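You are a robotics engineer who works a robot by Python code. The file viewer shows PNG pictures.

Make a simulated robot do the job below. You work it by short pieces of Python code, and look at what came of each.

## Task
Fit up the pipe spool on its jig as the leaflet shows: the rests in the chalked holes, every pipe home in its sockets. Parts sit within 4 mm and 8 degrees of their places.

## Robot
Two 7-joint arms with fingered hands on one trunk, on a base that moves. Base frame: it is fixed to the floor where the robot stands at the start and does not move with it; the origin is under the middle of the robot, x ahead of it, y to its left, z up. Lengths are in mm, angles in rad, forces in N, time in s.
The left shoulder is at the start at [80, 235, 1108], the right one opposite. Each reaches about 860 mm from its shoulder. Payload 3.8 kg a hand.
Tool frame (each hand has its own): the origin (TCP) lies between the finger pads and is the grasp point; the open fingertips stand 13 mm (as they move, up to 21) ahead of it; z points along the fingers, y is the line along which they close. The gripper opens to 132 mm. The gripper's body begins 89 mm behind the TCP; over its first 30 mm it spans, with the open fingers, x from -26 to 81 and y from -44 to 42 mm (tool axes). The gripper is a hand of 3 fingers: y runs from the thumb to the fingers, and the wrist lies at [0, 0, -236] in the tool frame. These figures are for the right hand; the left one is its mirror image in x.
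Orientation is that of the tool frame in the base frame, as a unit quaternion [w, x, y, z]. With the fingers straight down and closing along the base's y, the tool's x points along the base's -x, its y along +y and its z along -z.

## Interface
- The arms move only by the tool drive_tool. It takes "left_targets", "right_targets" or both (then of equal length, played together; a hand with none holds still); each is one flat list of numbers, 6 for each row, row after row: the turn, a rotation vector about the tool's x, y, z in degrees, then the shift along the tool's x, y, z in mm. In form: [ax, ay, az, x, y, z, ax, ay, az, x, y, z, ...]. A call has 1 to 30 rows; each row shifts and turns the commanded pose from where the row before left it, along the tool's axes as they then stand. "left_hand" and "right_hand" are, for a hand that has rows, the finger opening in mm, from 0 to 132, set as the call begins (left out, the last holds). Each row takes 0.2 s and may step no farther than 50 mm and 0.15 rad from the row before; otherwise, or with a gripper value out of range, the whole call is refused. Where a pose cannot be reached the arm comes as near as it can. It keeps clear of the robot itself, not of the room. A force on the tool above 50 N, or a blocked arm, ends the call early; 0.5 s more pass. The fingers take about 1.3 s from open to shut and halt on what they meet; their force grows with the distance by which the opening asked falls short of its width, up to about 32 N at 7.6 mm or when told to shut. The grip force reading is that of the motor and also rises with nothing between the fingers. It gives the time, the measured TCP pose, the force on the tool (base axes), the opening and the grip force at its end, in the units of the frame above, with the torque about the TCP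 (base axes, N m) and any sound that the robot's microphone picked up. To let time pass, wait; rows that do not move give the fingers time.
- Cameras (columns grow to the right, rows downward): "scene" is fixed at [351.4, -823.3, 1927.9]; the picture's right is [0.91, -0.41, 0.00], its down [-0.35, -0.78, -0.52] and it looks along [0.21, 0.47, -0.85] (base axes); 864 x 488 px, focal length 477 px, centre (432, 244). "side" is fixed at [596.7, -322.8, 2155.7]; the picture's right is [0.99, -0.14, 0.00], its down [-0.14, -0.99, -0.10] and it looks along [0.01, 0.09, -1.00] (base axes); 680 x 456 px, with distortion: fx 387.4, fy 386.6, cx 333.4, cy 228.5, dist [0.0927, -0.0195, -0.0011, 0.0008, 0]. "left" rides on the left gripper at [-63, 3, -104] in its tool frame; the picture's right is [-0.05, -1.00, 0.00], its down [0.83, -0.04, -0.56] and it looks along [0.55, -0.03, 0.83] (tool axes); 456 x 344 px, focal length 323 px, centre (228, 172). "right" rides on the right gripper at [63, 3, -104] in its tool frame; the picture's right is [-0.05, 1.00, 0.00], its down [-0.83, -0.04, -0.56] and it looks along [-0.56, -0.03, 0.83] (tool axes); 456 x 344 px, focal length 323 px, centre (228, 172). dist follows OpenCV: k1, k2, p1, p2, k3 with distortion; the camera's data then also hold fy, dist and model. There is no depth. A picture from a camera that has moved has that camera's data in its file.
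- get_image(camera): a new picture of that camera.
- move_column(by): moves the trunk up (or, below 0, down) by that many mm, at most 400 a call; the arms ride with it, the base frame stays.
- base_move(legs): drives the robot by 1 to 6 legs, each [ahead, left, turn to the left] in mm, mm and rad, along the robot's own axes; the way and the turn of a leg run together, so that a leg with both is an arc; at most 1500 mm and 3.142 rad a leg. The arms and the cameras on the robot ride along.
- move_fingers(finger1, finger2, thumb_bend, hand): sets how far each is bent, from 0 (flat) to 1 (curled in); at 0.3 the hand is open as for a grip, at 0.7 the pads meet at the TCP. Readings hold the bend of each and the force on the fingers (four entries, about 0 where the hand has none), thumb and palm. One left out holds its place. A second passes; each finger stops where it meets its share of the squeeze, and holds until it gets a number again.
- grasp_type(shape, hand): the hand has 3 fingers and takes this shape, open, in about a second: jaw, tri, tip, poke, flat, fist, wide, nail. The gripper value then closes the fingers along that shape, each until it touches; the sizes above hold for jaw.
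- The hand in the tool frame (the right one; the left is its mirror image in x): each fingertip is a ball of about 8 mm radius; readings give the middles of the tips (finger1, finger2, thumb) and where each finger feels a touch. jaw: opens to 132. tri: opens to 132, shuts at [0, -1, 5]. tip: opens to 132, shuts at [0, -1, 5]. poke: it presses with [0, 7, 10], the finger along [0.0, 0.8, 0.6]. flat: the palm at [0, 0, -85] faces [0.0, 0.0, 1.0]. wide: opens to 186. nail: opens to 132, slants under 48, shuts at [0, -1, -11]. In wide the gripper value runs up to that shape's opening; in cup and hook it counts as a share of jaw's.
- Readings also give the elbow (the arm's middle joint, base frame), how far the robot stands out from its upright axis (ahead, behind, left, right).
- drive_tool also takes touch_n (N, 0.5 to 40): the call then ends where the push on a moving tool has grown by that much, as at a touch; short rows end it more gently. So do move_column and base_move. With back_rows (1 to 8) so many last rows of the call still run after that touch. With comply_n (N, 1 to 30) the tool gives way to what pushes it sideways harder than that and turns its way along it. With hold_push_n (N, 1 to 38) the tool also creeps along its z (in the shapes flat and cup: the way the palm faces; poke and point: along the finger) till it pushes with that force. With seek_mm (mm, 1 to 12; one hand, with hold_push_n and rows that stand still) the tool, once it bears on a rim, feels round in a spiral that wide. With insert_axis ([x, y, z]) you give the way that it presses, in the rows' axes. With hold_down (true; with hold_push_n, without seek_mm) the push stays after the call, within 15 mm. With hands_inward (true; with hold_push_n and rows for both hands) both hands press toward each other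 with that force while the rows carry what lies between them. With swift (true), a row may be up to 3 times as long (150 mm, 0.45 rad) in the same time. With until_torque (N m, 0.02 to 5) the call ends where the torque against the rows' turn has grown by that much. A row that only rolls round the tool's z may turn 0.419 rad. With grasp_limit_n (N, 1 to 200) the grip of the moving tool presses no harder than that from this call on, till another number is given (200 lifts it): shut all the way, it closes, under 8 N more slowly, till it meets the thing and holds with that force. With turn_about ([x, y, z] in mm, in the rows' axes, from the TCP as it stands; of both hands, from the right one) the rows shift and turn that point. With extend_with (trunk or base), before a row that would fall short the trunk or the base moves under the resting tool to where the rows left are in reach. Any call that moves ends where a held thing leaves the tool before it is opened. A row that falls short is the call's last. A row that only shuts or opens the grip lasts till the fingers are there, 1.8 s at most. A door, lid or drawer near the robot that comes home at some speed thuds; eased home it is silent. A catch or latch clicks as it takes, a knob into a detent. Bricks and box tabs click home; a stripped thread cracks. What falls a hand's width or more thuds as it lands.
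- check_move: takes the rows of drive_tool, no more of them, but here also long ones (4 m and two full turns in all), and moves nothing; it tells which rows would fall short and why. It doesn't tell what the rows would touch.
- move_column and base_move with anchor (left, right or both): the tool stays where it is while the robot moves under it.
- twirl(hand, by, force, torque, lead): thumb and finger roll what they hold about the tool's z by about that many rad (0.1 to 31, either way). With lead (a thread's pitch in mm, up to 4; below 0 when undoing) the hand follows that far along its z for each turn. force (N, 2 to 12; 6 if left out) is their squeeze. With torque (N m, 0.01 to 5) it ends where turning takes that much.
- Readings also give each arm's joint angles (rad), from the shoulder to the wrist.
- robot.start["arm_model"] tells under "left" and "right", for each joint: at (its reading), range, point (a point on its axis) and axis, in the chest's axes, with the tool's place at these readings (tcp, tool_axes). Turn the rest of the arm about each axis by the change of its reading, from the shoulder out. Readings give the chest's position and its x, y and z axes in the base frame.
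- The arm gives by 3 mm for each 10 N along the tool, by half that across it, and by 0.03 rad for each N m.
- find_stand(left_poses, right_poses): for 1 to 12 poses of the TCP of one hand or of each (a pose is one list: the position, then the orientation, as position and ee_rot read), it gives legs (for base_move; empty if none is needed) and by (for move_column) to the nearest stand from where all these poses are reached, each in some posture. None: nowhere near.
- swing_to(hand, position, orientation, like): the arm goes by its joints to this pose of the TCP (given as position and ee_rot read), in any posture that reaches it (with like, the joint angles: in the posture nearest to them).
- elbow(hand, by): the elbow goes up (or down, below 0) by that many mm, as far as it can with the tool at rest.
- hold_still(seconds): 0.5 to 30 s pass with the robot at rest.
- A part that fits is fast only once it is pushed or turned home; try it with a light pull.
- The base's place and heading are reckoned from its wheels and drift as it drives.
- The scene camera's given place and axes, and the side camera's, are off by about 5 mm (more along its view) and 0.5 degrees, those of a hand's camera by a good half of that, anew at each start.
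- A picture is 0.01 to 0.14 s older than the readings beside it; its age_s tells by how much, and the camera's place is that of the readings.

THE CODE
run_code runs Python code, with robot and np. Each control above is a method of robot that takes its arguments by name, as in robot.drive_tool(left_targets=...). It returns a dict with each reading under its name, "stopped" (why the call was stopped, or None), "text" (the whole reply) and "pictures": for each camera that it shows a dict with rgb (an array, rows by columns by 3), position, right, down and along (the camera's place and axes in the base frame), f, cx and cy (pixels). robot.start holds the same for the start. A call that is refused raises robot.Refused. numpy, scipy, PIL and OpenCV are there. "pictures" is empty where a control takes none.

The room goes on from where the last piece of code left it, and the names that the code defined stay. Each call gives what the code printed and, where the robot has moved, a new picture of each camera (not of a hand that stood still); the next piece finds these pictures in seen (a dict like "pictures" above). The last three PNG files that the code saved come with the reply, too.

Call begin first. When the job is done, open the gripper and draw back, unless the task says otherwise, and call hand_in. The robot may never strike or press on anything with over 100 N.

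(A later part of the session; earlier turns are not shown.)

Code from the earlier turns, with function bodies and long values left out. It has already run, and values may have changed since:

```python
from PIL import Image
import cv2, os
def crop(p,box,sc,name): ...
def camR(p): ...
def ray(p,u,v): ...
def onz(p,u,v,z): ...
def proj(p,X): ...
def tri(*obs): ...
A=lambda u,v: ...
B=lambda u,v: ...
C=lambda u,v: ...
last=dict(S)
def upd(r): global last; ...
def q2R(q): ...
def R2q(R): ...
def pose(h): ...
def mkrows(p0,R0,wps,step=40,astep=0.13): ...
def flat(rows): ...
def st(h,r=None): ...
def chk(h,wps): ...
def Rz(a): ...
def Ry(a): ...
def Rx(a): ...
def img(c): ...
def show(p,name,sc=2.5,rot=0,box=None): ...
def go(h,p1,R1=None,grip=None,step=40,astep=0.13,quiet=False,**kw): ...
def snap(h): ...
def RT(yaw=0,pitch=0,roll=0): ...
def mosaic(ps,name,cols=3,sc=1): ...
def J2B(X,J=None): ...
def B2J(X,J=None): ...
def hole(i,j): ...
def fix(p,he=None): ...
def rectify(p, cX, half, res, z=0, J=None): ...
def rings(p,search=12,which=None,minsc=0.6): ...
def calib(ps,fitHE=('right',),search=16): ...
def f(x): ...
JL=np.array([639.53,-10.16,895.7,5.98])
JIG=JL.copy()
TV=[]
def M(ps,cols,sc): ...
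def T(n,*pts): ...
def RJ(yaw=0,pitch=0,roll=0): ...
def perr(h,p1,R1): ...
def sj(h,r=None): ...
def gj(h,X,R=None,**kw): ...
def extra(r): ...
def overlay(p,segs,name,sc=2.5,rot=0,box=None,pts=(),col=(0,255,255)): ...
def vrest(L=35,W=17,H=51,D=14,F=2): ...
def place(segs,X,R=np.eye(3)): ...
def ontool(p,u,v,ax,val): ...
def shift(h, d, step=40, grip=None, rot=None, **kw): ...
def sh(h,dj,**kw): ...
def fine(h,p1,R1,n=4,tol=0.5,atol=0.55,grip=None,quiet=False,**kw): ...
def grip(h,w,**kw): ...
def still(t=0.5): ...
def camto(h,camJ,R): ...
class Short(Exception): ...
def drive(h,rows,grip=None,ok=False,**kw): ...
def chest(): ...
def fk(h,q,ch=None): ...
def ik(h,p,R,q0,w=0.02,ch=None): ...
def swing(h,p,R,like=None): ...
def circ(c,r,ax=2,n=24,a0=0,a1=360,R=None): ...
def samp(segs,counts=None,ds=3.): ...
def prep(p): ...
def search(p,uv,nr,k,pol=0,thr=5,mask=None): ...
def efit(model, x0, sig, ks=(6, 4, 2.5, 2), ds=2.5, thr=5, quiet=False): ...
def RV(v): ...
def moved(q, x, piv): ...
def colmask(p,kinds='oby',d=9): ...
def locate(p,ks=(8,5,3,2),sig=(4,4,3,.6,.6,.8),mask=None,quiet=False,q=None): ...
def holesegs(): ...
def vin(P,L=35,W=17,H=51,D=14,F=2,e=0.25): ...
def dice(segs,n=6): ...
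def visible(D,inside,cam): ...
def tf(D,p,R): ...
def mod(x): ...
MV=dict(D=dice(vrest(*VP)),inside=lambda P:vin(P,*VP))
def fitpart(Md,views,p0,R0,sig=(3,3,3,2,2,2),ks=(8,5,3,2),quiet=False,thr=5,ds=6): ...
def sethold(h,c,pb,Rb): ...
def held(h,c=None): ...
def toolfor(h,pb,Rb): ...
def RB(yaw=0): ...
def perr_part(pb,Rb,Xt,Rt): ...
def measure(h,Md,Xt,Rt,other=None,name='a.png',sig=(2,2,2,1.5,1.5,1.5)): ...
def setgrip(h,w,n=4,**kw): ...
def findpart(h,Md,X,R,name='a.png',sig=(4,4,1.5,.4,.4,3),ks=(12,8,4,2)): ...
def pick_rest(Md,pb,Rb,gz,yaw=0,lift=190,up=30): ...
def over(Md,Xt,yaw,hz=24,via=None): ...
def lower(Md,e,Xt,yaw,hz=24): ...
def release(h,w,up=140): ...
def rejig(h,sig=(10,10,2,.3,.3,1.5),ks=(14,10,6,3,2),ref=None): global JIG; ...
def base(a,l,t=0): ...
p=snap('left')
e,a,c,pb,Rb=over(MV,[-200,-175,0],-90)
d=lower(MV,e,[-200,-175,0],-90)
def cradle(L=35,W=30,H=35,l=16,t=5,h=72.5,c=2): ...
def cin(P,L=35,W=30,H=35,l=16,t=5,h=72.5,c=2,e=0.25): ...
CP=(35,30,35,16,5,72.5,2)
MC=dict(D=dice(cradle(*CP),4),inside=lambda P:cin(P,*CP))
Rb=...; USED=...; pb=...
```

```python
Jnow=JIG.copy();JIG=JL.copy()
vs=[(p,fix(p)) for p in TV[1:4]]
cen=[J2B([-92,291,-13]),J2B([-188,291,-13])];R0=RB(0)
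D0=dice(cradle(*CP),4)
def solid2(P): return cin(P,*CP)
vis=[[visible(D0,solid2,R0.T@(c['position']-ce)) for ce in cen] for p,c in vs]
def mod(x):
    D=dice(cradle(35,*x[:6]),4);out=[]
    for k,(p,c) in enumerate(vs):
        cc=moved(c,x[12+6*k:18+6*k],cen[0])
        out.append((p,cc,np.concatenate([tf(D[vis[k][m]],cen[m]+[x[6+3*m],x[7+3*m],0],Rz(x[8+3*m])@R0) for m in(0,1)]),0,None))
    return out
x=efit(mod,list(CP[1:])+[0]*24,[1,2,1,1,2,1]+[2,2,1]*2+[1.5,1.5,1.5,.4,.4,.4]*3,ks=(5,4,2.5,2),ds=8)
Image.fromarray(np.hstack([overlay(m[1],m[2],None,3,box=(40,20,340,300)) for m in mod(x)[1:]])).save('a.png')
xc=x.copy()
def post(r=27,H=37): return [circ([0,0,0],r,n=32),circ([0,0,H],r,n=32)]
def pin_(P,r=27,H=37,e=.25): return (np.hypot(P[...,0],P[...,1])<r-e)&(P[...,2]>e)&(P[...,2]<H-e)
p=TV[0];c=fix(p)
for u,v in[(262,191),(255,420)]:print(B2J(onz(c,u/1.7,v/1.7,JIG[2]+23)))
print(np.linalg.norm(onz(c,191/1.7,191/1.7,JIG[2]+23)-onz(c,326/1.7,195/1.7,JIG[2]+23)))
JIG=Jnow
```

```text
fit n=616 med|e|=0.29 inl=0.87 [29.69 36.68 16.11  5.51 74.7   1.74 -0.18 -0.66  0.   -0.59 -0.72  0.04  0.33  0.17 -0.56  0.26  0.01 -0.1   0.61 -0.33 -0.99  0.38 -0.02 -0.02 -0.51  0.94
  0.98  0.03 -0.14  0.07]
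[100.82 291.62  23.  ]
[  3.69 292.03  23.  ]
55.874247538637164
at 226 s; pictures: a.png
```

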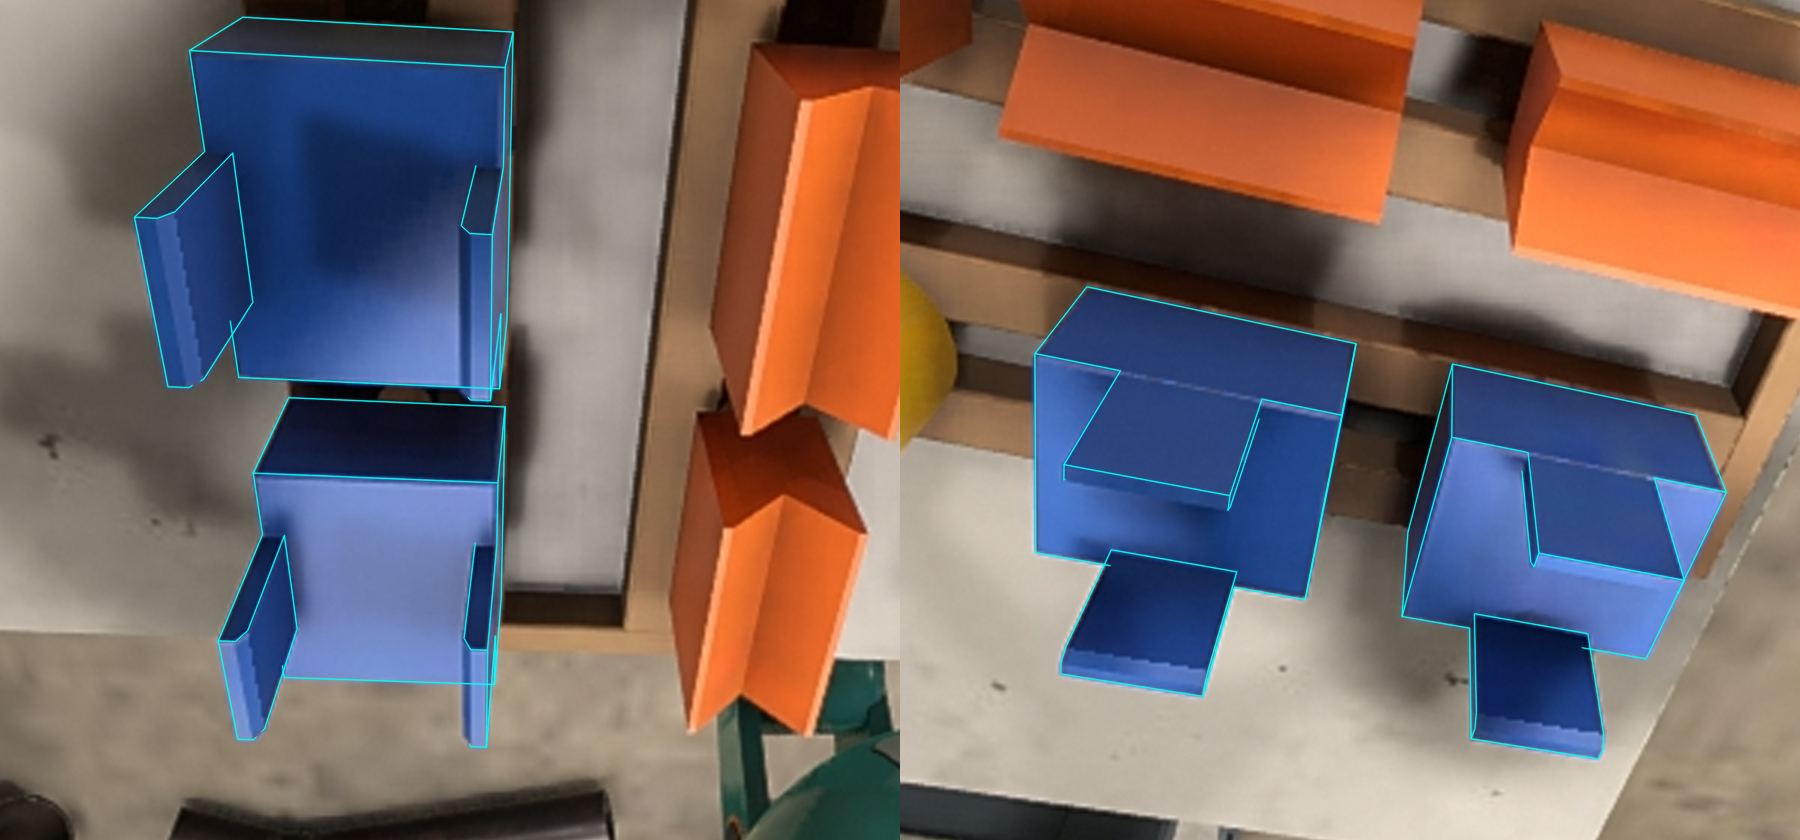

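```python
CP=(35,29.7,37.3,16,5.6,75.3,1.8)
MC=dict(D=dice(cradle(*CP),4),inside=lambda P:cin(P,*CP))
pb,Rb=findpart('left',MC,[-188,290,-12.5],RB(0),'c.png')
pick_rest(MC,pb,Rb,46,lift=150,up=45)
print(last['left_joint angles'])
e,a,c,pb,Rb=over(MC,[-200,-75,0],-90,via=([-150,120,160],RJ(-20)))
print(last['left_joint angles'])
```

```text
fit n=106 med|e|=0.27 inl=0.96 [ 0.13 -0.03  0.24 -0.02 -0.01  0.03]
  found [-188.29  289.32  -11.74] [-0.06  0.08 -0.16]
left t=228.0 J [-186.64  289.1    78.7 ] z [-0.004, -0.002, -1.0] y [-0.005, 1.0, -0.002] Fj [ 0.2 -0.2  0.7] Tj [ 0.03 -0.04  0.01] w 76.8 gf 0.0 stop: None
   err [-1.67  0.05  0.56] [ 0.13 -0.22 -0.29]
left t=230.2 J [-189.9   288.64   33.9 ] z [-0.004, -0.002, -1.0] y [-0.005, 1.0, -0.002] Fj [-0.7 -0.3 -0.2] Tj [-0.02 -0.01  0.01] w 76.8 gf 0.0 stop: None
left t=231.9 J [-189.9   288.64   33.5 ] z [-0.004, 0.0, -1.0] y [-0.005, 1.0, 0.0] Fj [ 0.5 -1.4 -0.6] Tj [ 0.03 -0.02  0.01] w 53.0 gf 32.1 stop: None
   tips [[-12.0, 33.9, 4.8], [12.1, 34.2, 4.8], [0.0, -35.5, 4.4]] [14.5, 14.5, 0.1, 0.0, 29.9, 0.1]
left t=233.6 J [-189.25  290.08   69.5 ] z [-0.004, -0.002, -1.0] y [-0.005, 1.0, -0.002] Fj [ 0.1 -1.2 -3.9] Tj [ 0.01  0.04 -0.01] w 53.0 gf 31.5 stop: None
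left t=234.7 J [-189.5   289.61  149.5 ] z [0.002, -0.006, -1.0] y [-0.005, 1.0, -0.006] Fj [-0.6  0.1 -5.1] Tj [-0.   -0.01  0.  ] w 53.0 gf 31.4 stop: None
  fit n=86 med|e|=0.25 inl=0.87 [ 0.06  0.02  0.01  0.   -0.   -0.02]
  in hand [-1.87  0.94 46.16] [[-1.0, -0.007, -0.005], [-0.007, 1.0, 0.012], [0.005, 0.012, -1.0]]
[2.157, 1.717, -1.365, 2.002, -1.155, 1.723, -0.778]
left t=236.7 J [-149.84  119.5   161.6 ] z [-0.002, -0.001, -1.0] y [0.342, 0.94, -0.002] Fj [ 0.1  0.3 -5. ] Tj [0.   0.02 0.02] w 52.9 gf 32.2 stop: None
left t=241.9 J [-200.92  -72.24   68.9 ] z [0.008, -0.0, -1.0] y [1.0, 0.006, 0.008] Fj [-0.4 -0.1 -3.7] Tj [ 0.01 -0.    0.  ] w 52.9 gf 31.5 stop: None
   err [-0.5  -0.71  1.24] [-0.25 -0.21  0.04]
  fit n=21 med|e|=0.25 inl=1.00 [-0.51  1.1   0.75  0.03 -0.06  0.12]
  fit n=92 med|e|=0.32 inl=0.88 [-0.04 -0.07  0.09  0.02  0.08  0.04]
  part off target [-1.17  1.82  0.18] deg [ 0.48 -0.05  0.34] holes 2
[2.14, 0.665, -1.272, 1.838, -1.346, 1.593, -1.489]
at 242 s; pictures: scene, left, side, c.png, b.png, a.png
```

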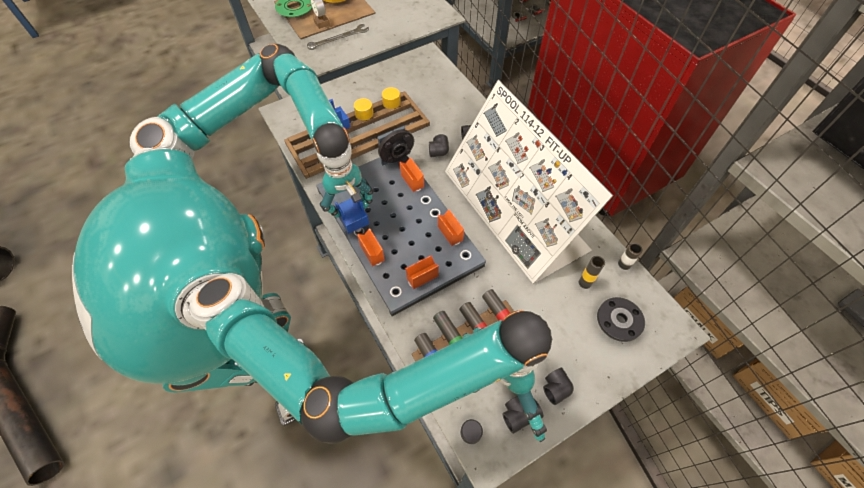

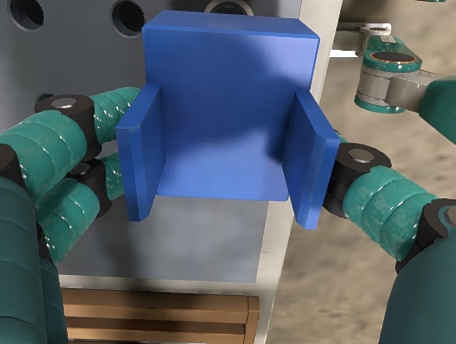

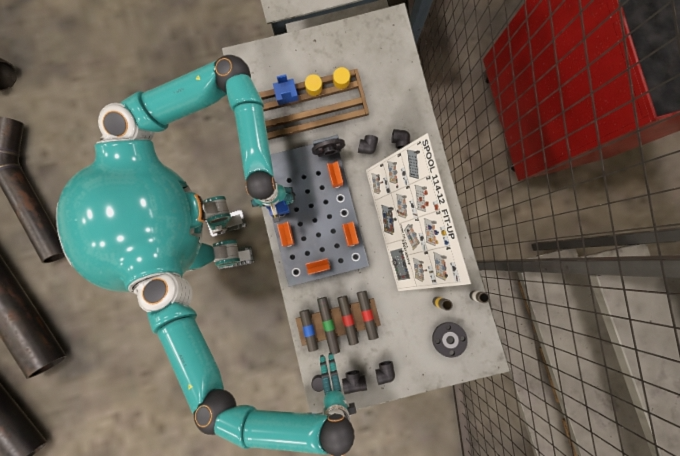

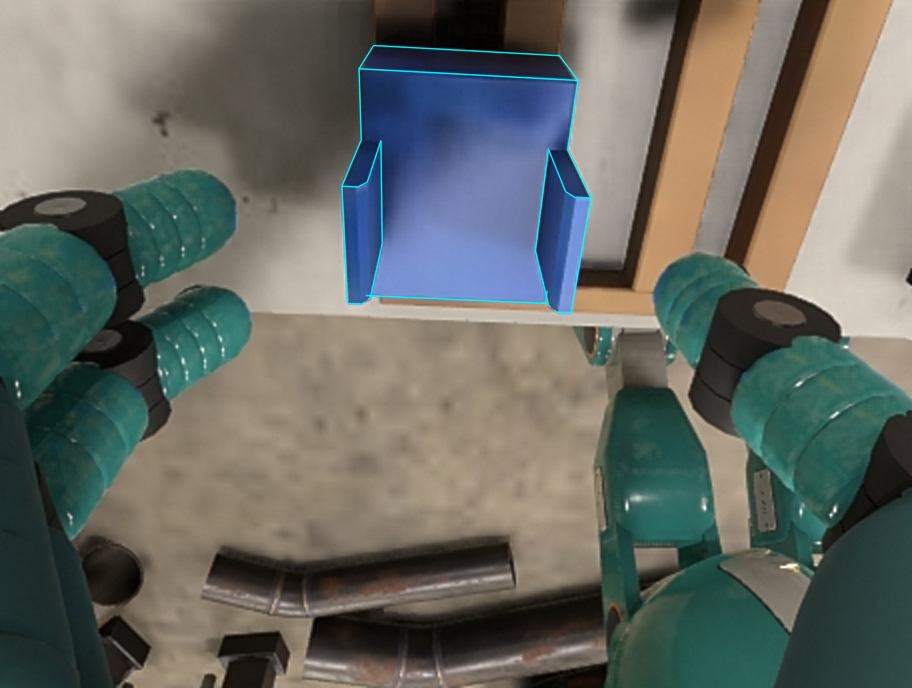

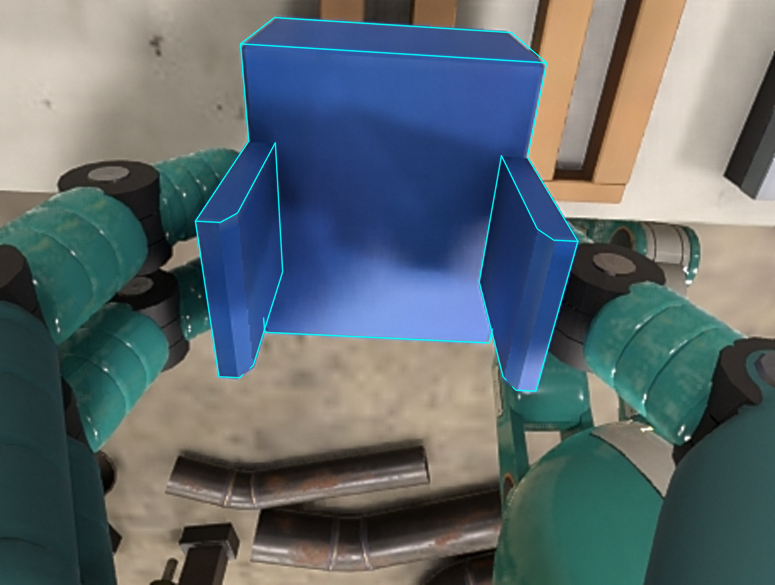

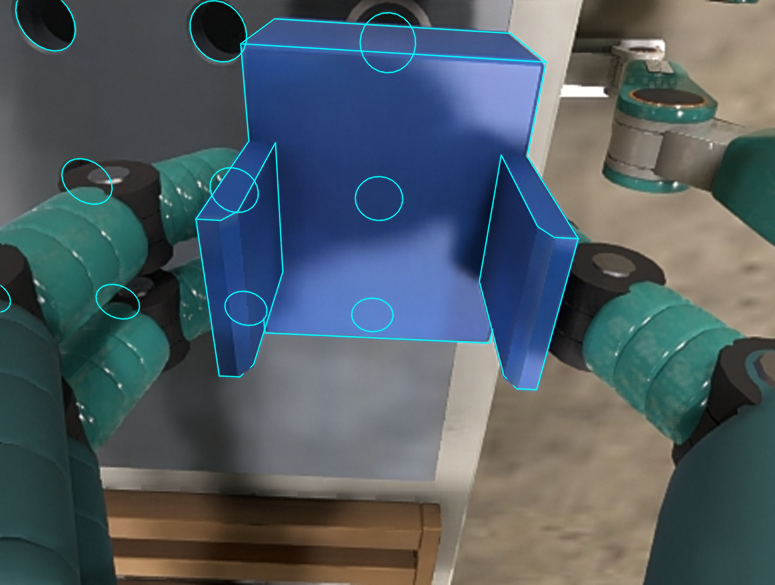

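```python
d=lower(MC,e,[-200,-75,0],-90)
if d<2.5:
    release('left',78,up=130);USED|={(1,4),(2,4)}
    gj('left',[-120,150,170],RJ(-20));gj('left',[-80,290,150],RJ(0));print(last['left_joint angles'])
    fine('left',J2B([-80,290,105]),RJ(0),n=2);still()
    pb,Rb=findpart('left',MC,[-92,290,-12],RB(0),'b.png')
```

```text
left t=243.4 J [-201.75  -73.46   66.1 ] z [0.008, -0.0, -1.0] y [1.0, 0.006, 0.008] Fj [ 0.5  0.1 -5.1] Tj [ 0.03 -0.02  0.03] w 52.8 gf 31.6 stop: None
left t=245.9 J [-199.45  -73.51   46.3 ] z [0.007, -0.002, -1.0] y [1.0, 0.006, 0.007] Fj [-0.5  0.3 -2.6] Tj [-0.    0.05 -0.02] w 52.8 gf 32.1 stop: stopped in row 9 (left hand): the force on the tool changed by as much as was asked; the commanded pose now lies on the row's line, as far along as the tool got
  above seat by 2.482423247034376
  fit n=37 med|e|=0.23 inl=1.00 [-1.91  2.57  0.67  0.08  0.01  0.06]
  fit n=99 med|e|=0.34 inl=0.90 [-0.08 -0.27  0.08 -0.17  0.09  0.01]
  part off target [-0.57  0.18 -0.03] deg [0.1  0.33 0.11] holes 3
left t=246.5 J [-199.45  -73.51   46.3 ] z [0.007, -0.002, -1.0] y [1.0, 0.006, 0.007] Fj [ 0.7 -0.3 -2.7] Tj [-0.    0.07  0.  ] w 52.8 gf 32.0 stop: None
left t=248.2 J [-199.85  -73.57   45.5 ] z [0.008, -0.003, -1.0] y [1.0, 0.006, 0.008] Fj [-0.5  0.1 -0.2] Tj [-0.   -0.02 -0.01] w 76.2 gf 0.0 stop: None
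left t=249.4 J [-199.27  -72.82   95.1 ] z [0.008, -0.003, -1.0] y [1.0, 0.006, 0.008] Fj [-0.2 -0.4  0.4] Tj [-0.01 -0.03  0.  ] w 76.2 gf 0.1 stop: None
left t=250.3 J [-200.5   -72.99  176.3 ] z [0.008, -0.003, -1.0] y [1.0, 0.006, 0.008] Fj [ 0.3 -0.9  0.3] Tj [ 0.01 -0.03  0.03] w 76.2 gf 0.1 stop: None
left t=252.7 J [-120.12  150.    168.9 ] z [-0.002, 0.002, -1.0] y [0.339, 0.941, 0.002] Fj [ 0.4 -0.4  0.5] Tj [ 0.    0.01 -0.02] w 76.2 gf 0.1 stop: None
left t=254.1 J [-79.74 289.88 150.2 ] z [-0.0, -0.004, -1.0] y [0.005, 1.0, -0.004] Fj [ 0.2 -1.  -0.6] Tj [ 0.    0.   -0.02] w 76.3 gf 0.0 stop: None
[2.101, 1.433, -1.326, 1.55, -1.274, 1.782, -0.958]
left t=255.5 J [-80.19 289.43 104.8 ] z [0.008, -0.0, -1.0] y [-0.003, 1.0, -0.0] Fj [1.1 0.6 0.1] Tj [-0.01 -0.03 -0.01] w 76.3 gf 0.1 stop: None
   err [0.13 0.59 0.2 ] [-0.02  0.46 -0.18]
  fit n=102 med|e|=0.26 inl=0.95 [ 0.09 -0.07  0.06 -0.04 -0.03  0.02]
  found [-90.64 290.25 -13.89] [-0.16 -0.01 -0.25]
at 256 s; pictures: scene, left, side, a.png, b.png
```

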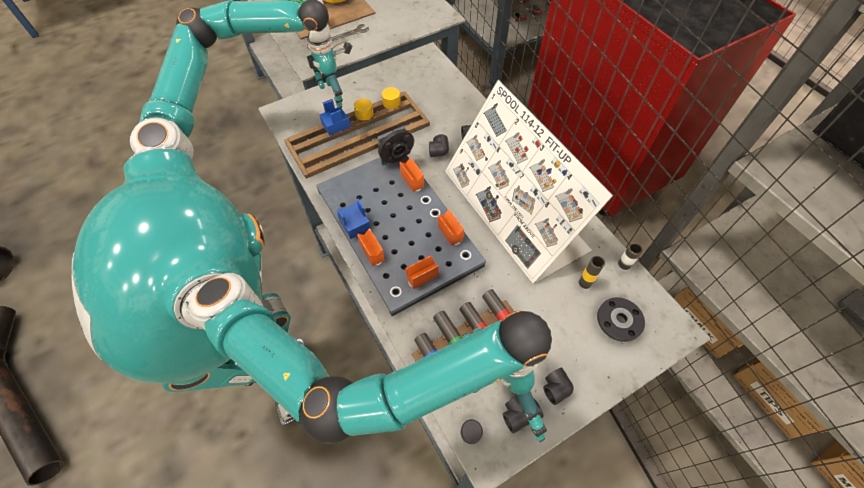

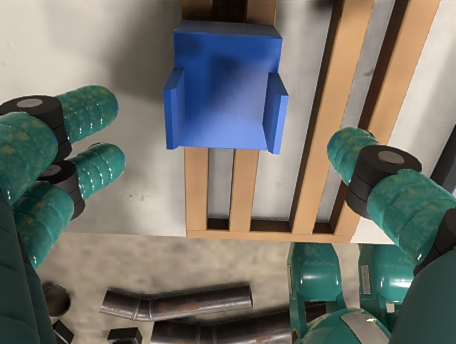

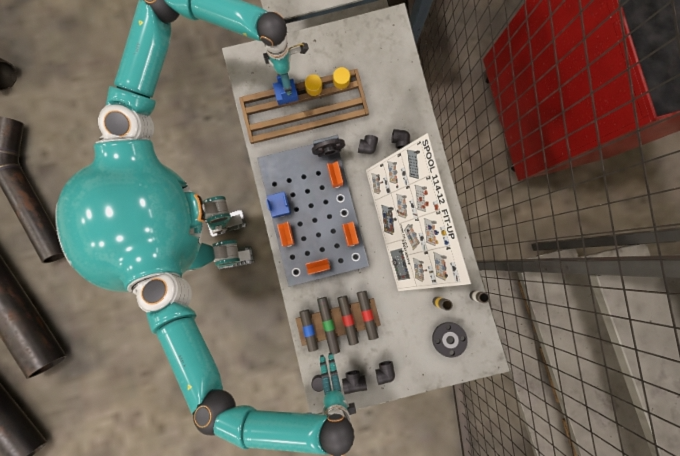

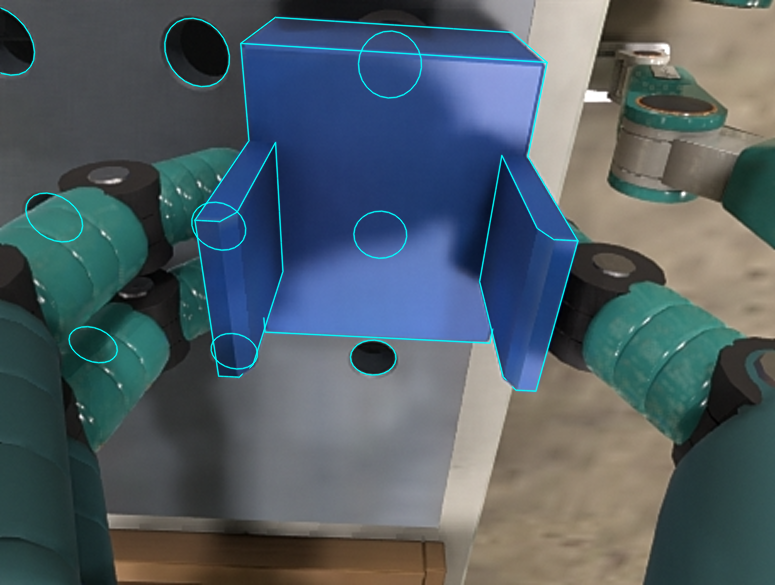

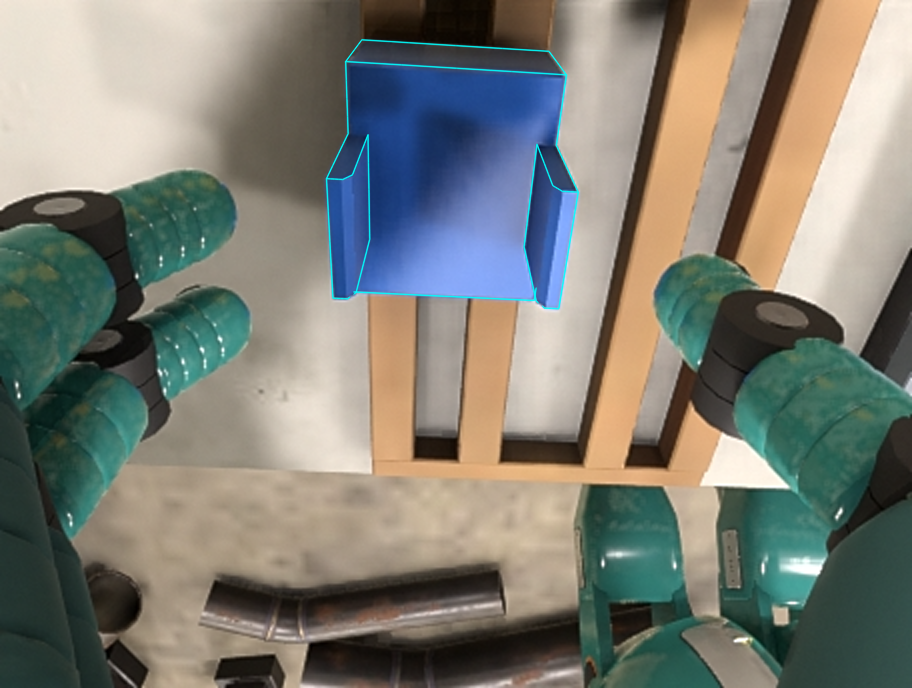

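```python
pick_rest(MC,pb,Rb,46,lift=150,up=45)
gj('left',[-140,120,165],RJ(-30));gj('left',[-190,30,165],RJ(-60));print(last['left_joint angles'])
base(130,-110)
gj('left',[-80,-130,165],RJ(-90))
rejig('left')
```

```text
left t=257.9 J [-90.66 289.35  77.5 ] z [-0.002, 0.004, -1.0] y [-0.003, 1.0, 0.004] Fj [ 0.4  0.9 -0.4] Tj [ 0.01 -0.02 -0.03] w 76.3 gf 0.2 stop: None
   err [-0.08  0.9  -0.39] [-0.22 -0.13 -0.18]
left t=260.1 J [-89.96 290.28  30.6 ] z [-0.002, 0.004, -1.0] y [-0.003, 1.0, 0.004] Fj [ 0.3  0.4 -0.7] Tj [ 0.02 -0.03  0.02] w 76.3 gf 0.1 stop: None
left t=261.9 J [-89.94 290.47  30.8 ] z [-0.002, 0.004, -1.0] y [-0.001, 1.0, 0.004] Fj [ 0.1 -1.  -0.1] Tj [ 0.07 -0.01 -0.02] w 52.9 gf 32.6 stop: None
   tips [[-11.6, 34.4, 5.1], [12.0, 34.5, 5.3], [-0.4, -34.9, 3.9]] [14.5, 14.4, 0.1, 0.0, 30.3, 0.0]
left t=263.5 J [-89.73 291.46  68.2 ] z [0.0, 0.004, -1.0] y [-0.003, 1.0, 0.004] Fj [ 1.   0.5 -4.8] Tj [-0.03  0.01 -0.01] w 52.9 gf 31.5 stop: None
left t=264.5 J [-90.85 289.47 149.  ] z [-0.002, 0.004, -1.0] y [-0.001, 1.0, 0.004] Fj [ 0.4  0.3 -5.3] Tj [ 0.01 -0.02 -0.01] w 52.9 gf 31.6 stop: None
  fit n=93 med|e|=0.29 inl=0.91 [ 0.08  0.14  0.09  0.12 -0.01 -0.08]
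  in hand [-1.03  0.5  43.65] [[-1.0, -0.006, 0.003], [-0.006, 1.0, 0.014], [-0.003, 0.014, -1.0]]
left t=266.5 J [-140.53  120.1   164.9 ] z [-0.005, 0.004, -1.0] y [0.502, 0.865, 0.001] Fj [-0.6 -0.7 -4.3] Tj [-0.01  0.01  0.  ] w 52.9 gf 31.9 stop: None
left t=268.0 J [-191.07   30.69  166.5 ] z [0.002, -0.004, -1.0] y [0.866, 0.5, 0.0] Fj [-0.  -0.2 -4.7] Tj [ 0.    0.   -0.03] w 52.9 gf 32.1 stop: None
[2.232, 0.991, -1.201, 1.895, -1.136, 1.719, -1.166]
[]
base [185.4, -212.0, 0.116] None
left t=271.4 J [ -80.15 -130.48  165.3 ] z [-0.003, 0.0, -1.0] y [1.0, 0.001, -0.003] Fj [-0.5  0.5 -4.3] Tj [ 0.03 -0.    0.  ] w 52.9 gf 32.3 stop: None
  fit n=37 med|e|=0.31 inl=0.81 [-1.87  2.41 -0.32  0.    0.02 -0.93]
JIG [636.95  -8.3  895.7    6.13] -> [636.6   -9.63 895.7    7.06] holes 3
at 272 s; pictures: scene, right, left, side, b.png, c.png
```

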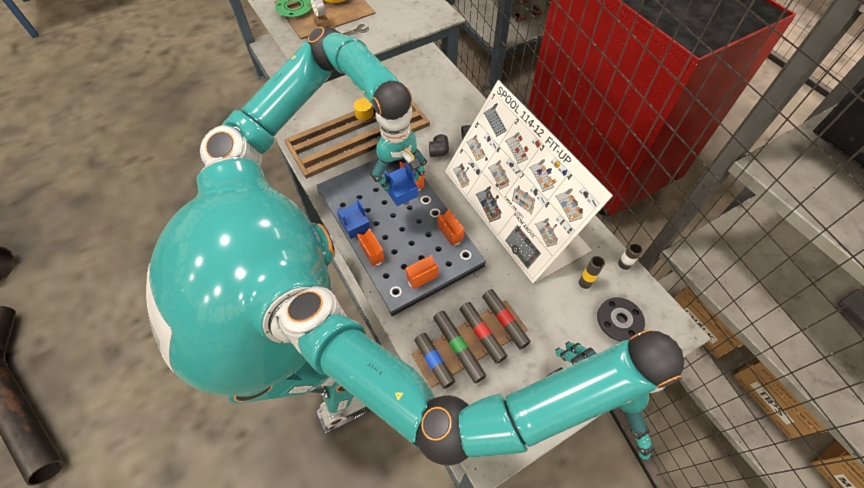

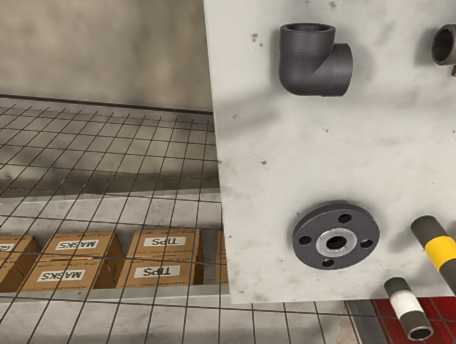

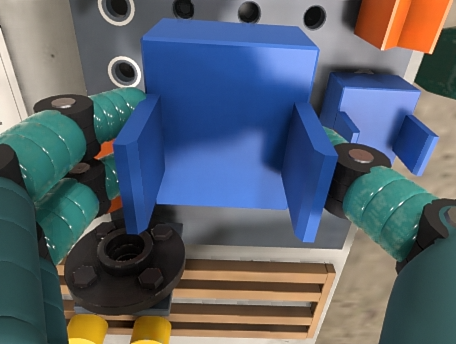

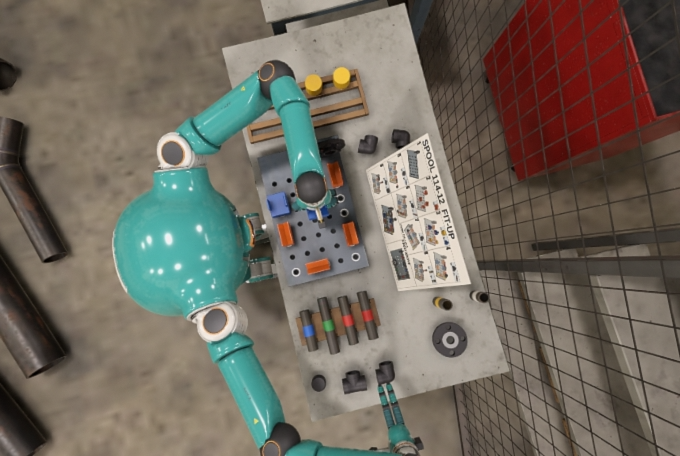

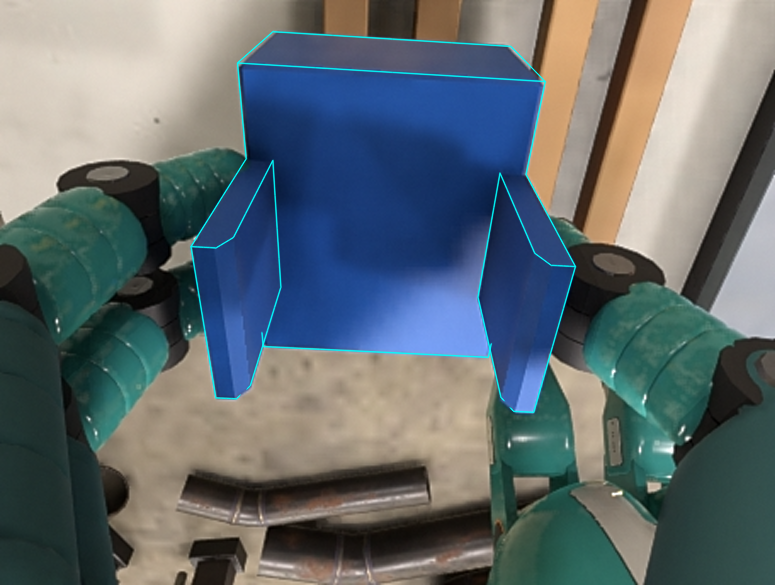

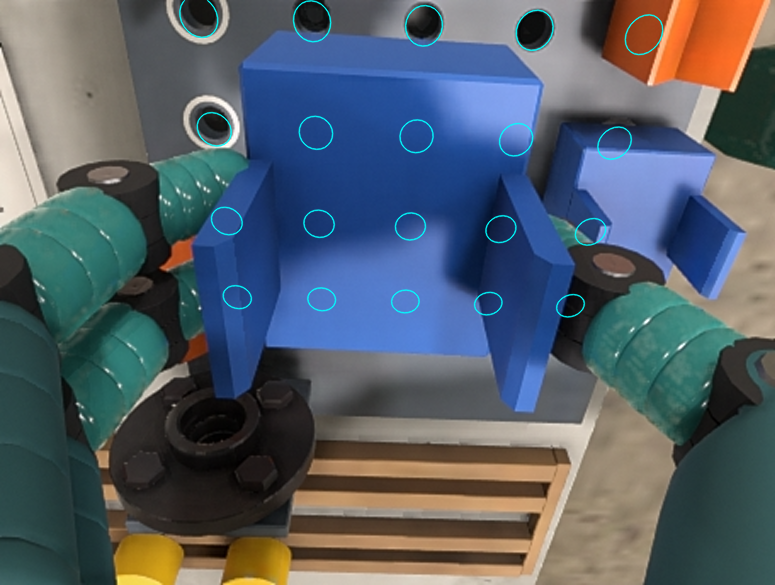

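```python
def colmask(p,d=7):
    hsv=cv2.cvtColor(cv2.GaussianBlur(p['rgb'],(0,0),1),cv2.COLOR_RGB2HSV).astype(int)
    m=(hsv[...,1]>120)&(hsv[...,2]>50)
    m=cv2.morphologyEx(m.astype(np.uint8),cv2.MORPH_OPEN,np.ones((5,5),np.uint8))
    return cv2.dilate(m,np.ones((d,d),np.uint8))
JIG[3]=6.2
gj('left',[0,-125,165],RJ(-90))
rejig('left',sig=(6,6,2,.3,.3,.8))
e,a,c,pb,Rb=over(MC,[0,-125,0],-90)
```

```text
left t=272.7 J [   0.73 -123.77  165.6 ] z [-0.007, -0.001, -1.0] y [1.0, 0.001, -0.007] Fj [-0.1 -0.3 -3.6] Tj [ 0.02 -0.    0.01] w 52.9 gf 32.2 stop: None
  fit n=102 med|e|=0.24 inl=0.99 [-3.04  1.2  -0.11 -0.04 -0.    0.23]
JIG [636.6   -9.63 895.7    6.2 ] -> [640.13 -10.8  895.7    5.97] holes 8
left t=276.4 J [  -1.58 -125.32   67.9 ] z [0.013, -0.005, -1.0] y [1.0, 0.006, 0.012] Fj [-0.8 -0.2 -4.5] Tj [0.01 0.01 0.02] w 52.8 gf 32.0 stop: None
   err [ 0.35  1.26 -0.26] [ 0.45 -0.02 -0.01]
  fit n=80 med|e|=0.25 inl=0.95 [-0.08  1.67  0.2  -0.11 -0.03 -0.03]
  fit n=95 med|e|=0.24 inl=0.87 [-0.08  0.12  0.04  0.12  0.07  0.01]
  part off target [-1.45  0.7   0.41] deg [-0.06  0.18  0.07] holes 7
at 277 s; pictures: scene, left, side, c.png, a.png
```

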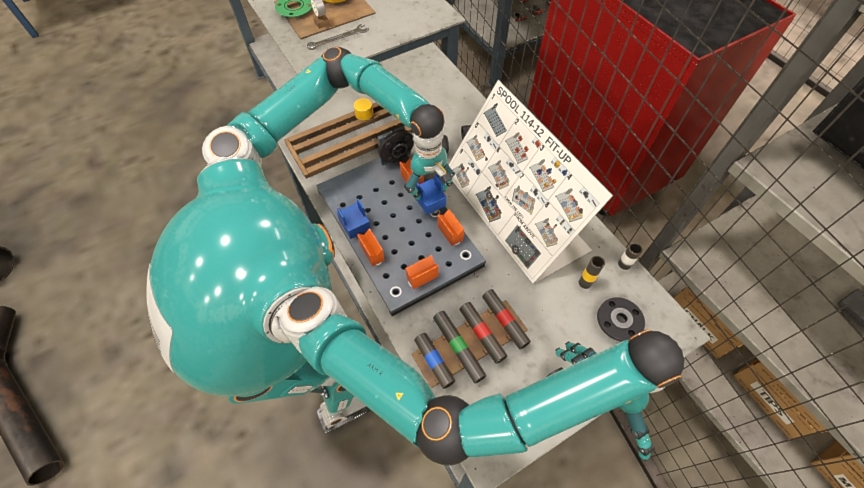

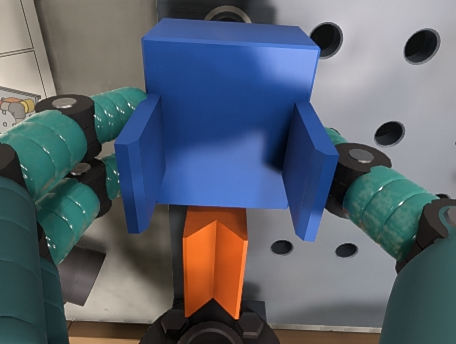

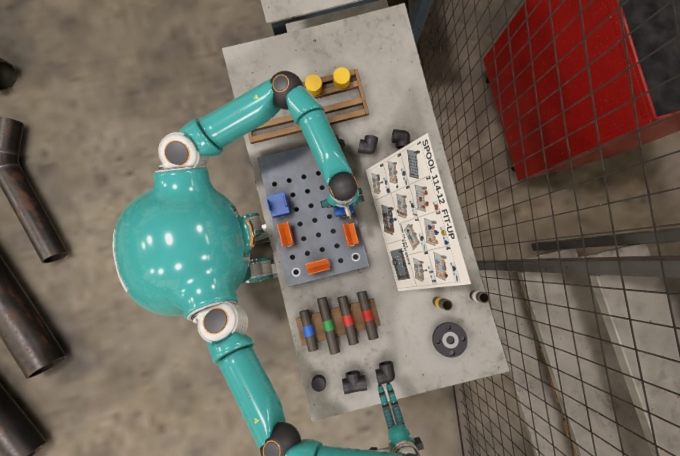

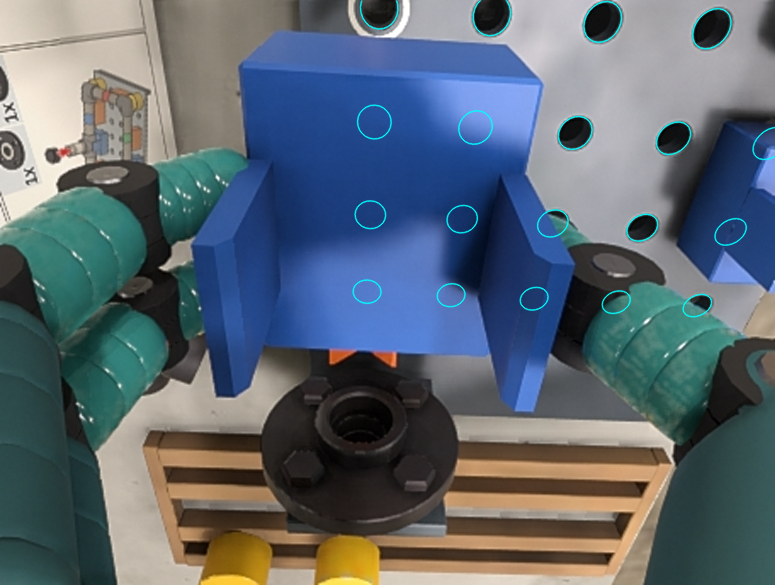

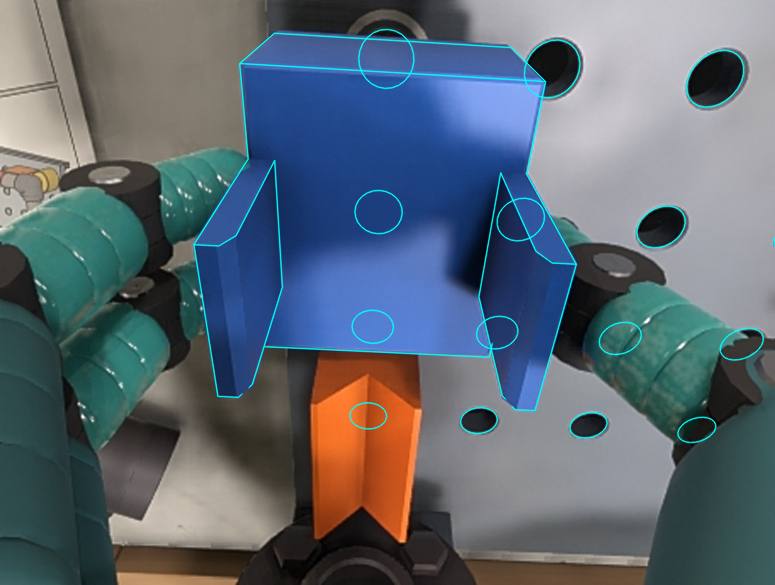

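```python
d=lower(MC,e,[0,-125,0],-90)
def cylsil(cam,r,z0,z1,ax=2,c=(0,0,0),n=6):
    i,j=[(1,2),(2,0),(0,1)][ax];cc=np.array(cam)-np.array(c);dd=np.hypot(cc[i],cc[j])
    if dd<=r*1.01:return np.zeros((0,2,3))
    a=np.arctan2(cc[j],cc[i]);b=np.arccos(r/dd);out=[]
    for t in(a-b,a+b):
        P=np.zeros((2,3));P[:,i]=r*np.cos(t);P[:,j]=r*np.sin(t);P[:,ax]=[z0,z1];out.append(P+np.array(c))
    return dice(out,n)
YP=(28,37.3)
MY=dict(D=dice(post(*YP)),inside=lambda P:pin_(P,*YP),sil=lambda cam:cylsil(cam,YP[0],0,YP[1]))
if d<3:
    release('left',78,up=130);USED|={(2,0),(3,0)}
    gj('left',[10,291,180],RJ(0),grip=76);print(last['left_joint angles'])
    fine('left',J2B([10,291,85]),RJ(0),n=2);still()
    pb,Rb=findpart('left',MY,[3.7,291,-13],RB(0),'b.png',sig=(4,4,1,.2,.2,.01))
```

```text
left t=277.9 J [  -0.52 -124.83   64.7 ] z [0.013, -0.005, -1.0] y [1.0, 0.006, 0.012] Fj [ 0.5 -0.4 -4.9] Tj [-0.02 -0.02 -0.02] w 52.8 gf 32.2 stop: None
left t=280.5 J [   0.28 -124.91   43.3 ] z [0.013, -0.005, -1.0] y [1.0, 0.006, 0.012] Fj [-0.2  0.7 -1. ] Tj [-0.    0.08  0.01] w 52.8 gf 31.6 stop: stopped in row 9 (left hand): the force on the tool changed by as much as was asked; the commanded pose now lies on the row's line, as far along as the tool got
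  above seat by 0.9134456602456567
  fit n=72 med|e|=0.27 inl=0.96 [-0.85  0.75  0.44  0.01 -0.02 -0.05]
  fit n=98 med|e|=0.31 inl=0.88 [-0.01  0.17 -0.09  0.08  0.02 -0.04]
  part off target [-0.59  0.6  -0.56] deg [0.2  0.16 0.  ] holes 6
left t=281.0 J [  -0.1  -124.67   43.4 ] z [0.013, -0.005, -1.0] y [1.0, 0.006, 0.012] Fj [ 0.9 -1.5 -2.4] Tj [ 0.    0.03 -0.01] w 52.8 gf 32.0 stop: None
left t=282.8 J [  -0.34 -124.04   41.8 ] z [0.013, -0.005, -1.0] y [1.0, 0.006, 0.012] Fj [0.8 0.  0.8] Tj [0.   0.02 0.  ] w 77.2 gf 0.1 stop: None
left t=284.0 J [   1.03 -124.49   94.2 ] z [0.013, -0.005, -1.0] y [1.0, 0.006, 0.012] Fj [ 0.4  0.5 -0.5] Tj [ 0.01 -0.    0.02] w 77.2 gf 0.0 stop: None
left t=285.1 J [  -0.43 -124.94  173.4 ] z [0.011, -0.003, -1.0] y [1.0, 0.006, 0.011] Fj [ 0.2 -0.2  0.4] Tj [-0.02 -0.04  0.05] w 77.2 gf 0.0 stop: None
left t=288.2 J [ 11.16 290.51 182.3 ] z [-0.004, -0.002, -1.0] y [0.0, 1.0, -0.002] Fj [-0.6  0.4 -0.2] Tj [ 0.03 -0.01 -0.02] w 77.2 gf 0.0 stop: None
[2.08, 1.639, -1.295, 1.482, -1.295, 1.881, -1.22]
left t=290.0 J [  9.69 290.87  84.7 ] z [0.008, 0.006, -1.0] y [0.004, 1.0, 0.006] Fj [0.9 0.7 0.5] Tj [-0.03  0.01 -0.01] w 77.2 gf 0.1 stop: None
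   err [0.3  0.17 0.3 ] [-0.37  0.44  0.24]
  fit n=55 med|e|=0.25 inl=0.89 [-0.07 -0.03  0.14 -0.   -0.01  0.  ]
  found [  4.46 290.88 -12.66] [-0.01  0.01 -0.  ]
at 291 s; pictures: scene, left, side, a.png, b.png
```

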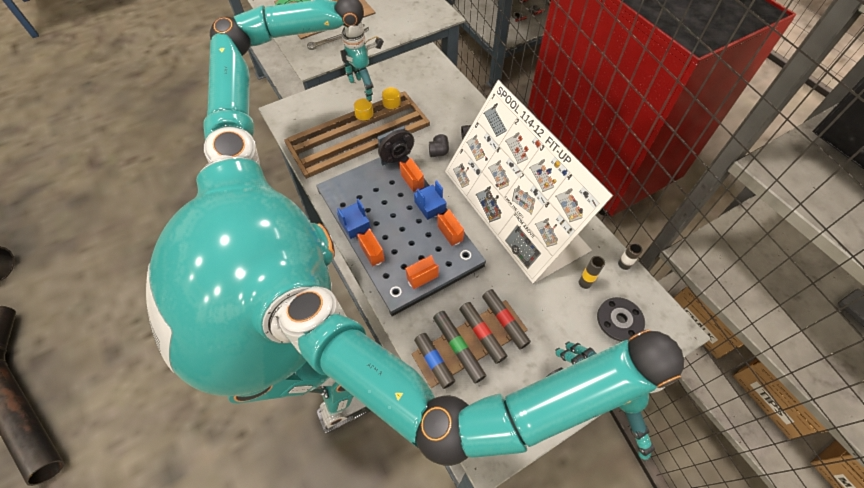

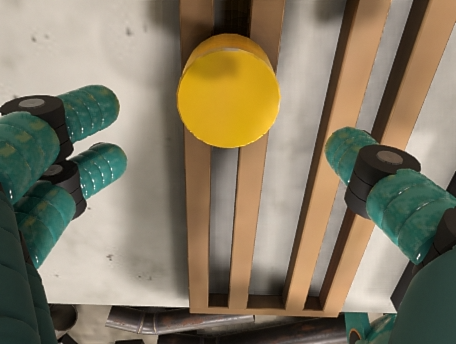

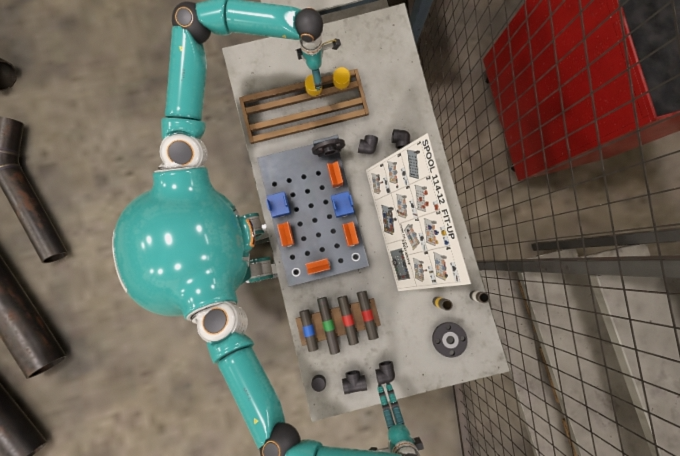

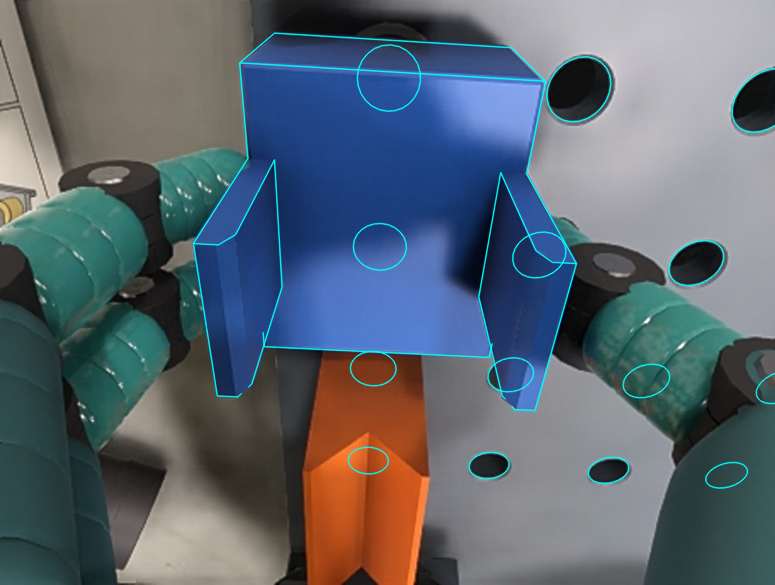

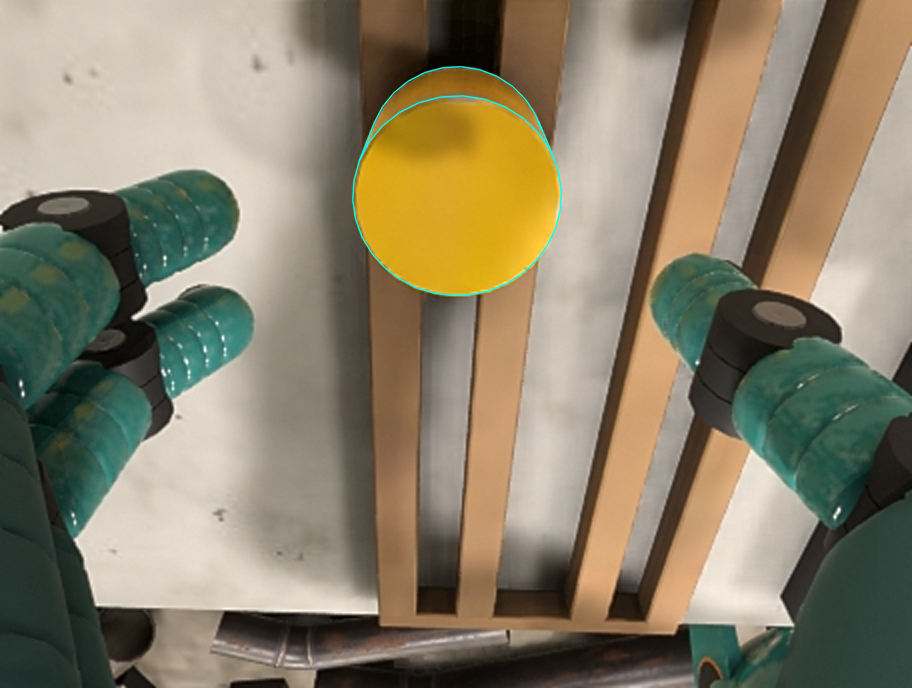

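```python
pick_rest(MY,pb,Rb,26,lift=180,up=35)
print(last['left_joint angles'])
e,a,c,pb,Rb=over(MY,[0,-300,0],-90,via=([-20,-100,180],RJ(-60)))
print(last['left_joint angles'])
```

```text
left t=292.0 J [  4.99 290.15  48.4 ] z [-0.006, 0.002, -1.0] y [-0.006, 1.0, 0.002] Fj [-0.4  0.2  0.1] Tj [-0.03 -0.01  0.04] w 77.2 gf 0.1 stop: None
   err [-0.6   0.67 -0.06] [-0.1  -0.35 -0.33]
left t=293.8 J [  4.96 289.85  11.2 ] z [-0.006, 0.002, -1.0] y [-0.006, 1.0, 0.002] Fj [-0.4  0.2 -0.1] Tj [0.02 0.01 0.  ] w 77.2 gf 0.1 stop: None
left t=295.7 J [  4.81 290.37  10.8 ] z [-0.006, 0.002, -1.0] y [-0.006, 1.0, 0.002] Fj [0.1 1.  0. ] Tj [-0.01 -0.02  0.01] w 47.7 gf 31.8 stop: None
   tips [[-11.6, 30.9, 5.4], [12.1, 31.0, 5.3], [0.0, -32.1, 3.4]] [15.1, 14.9, 0.0, 0.0, 29.8, 0.0]
left t=297.4 J [  3.55 288.89  49.2 ] z [-0.006, 0.002, -1.0] y [-0.006, 1.0, 0.002] Fj [-0.8 -0.4 -2.7] Tj [-0.03  0.   -0.01] w 47.4 gf 32.2 stop: None
left t=298.7 J [  3.59 292.21 180.  ] z [-0.006, 0.0, -1.0] y [-0.006, 1.0, 0.0] Fj [-1.   0.5 -1.6] Tj [-0.   -0.01 -0.01] w 47.4 gf 31.6 stop: None
  fit n=49 med|e|=0.43 inl=0.94 [-0.03  0.01 -0.08  0.13 -0.06  0.  ]
  in hand [ 0.33  2.44 24.26] [[-1.0, -0.005, 0.004], [-0.005, 1.0, 0.009], [-0.004, 0.009, -1.0]]
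[2.103, 1.665, -1.316, 1.515, -1.285, 1.88, -1.204]
left t=301.7 J [ -20.4  -101.53  181.4 ] z [0.003, -0.002, -1.0] y [0.867, 0.498, 0.002] Fj [-0.1  1.2 -3.9] Tj [ 0.02 -0.02 -0.01] w 47.4 gf 32.1 stop: None
left t=305.1 J [  -2.71 -300.55   47.7 ] z [0.004, 0.004, -1.0] y [1.0, 0.003, 0.004] Fj [-0.3  0.4 -3. ] Tj [-0.   -0.01  0.01] w 47.3 gf 31.7 stop: None
   err [0.04 0.11 0.53] [ 0.05 -0.27  0.08]
  fit n=118 med|e|=0.27 inl=0.99 [-0.05  1.25 -0.02 -0.06 -0.13 -0.15]
  fit n=45 med|e|=0.25 inl=0.98 [-0.06 -0.03 -0.05 -0.22 -0.03  0.01]
  part off target [-4.27 -0.15  0.2 ] deg [-2.16  0.76 -0.22] holes 10
[2.192, 0.248, -1.321, 1.159, -1.407, 1.607, -1.759]
at 306 s; pictures: scene, left, side, b.png, a.png
```

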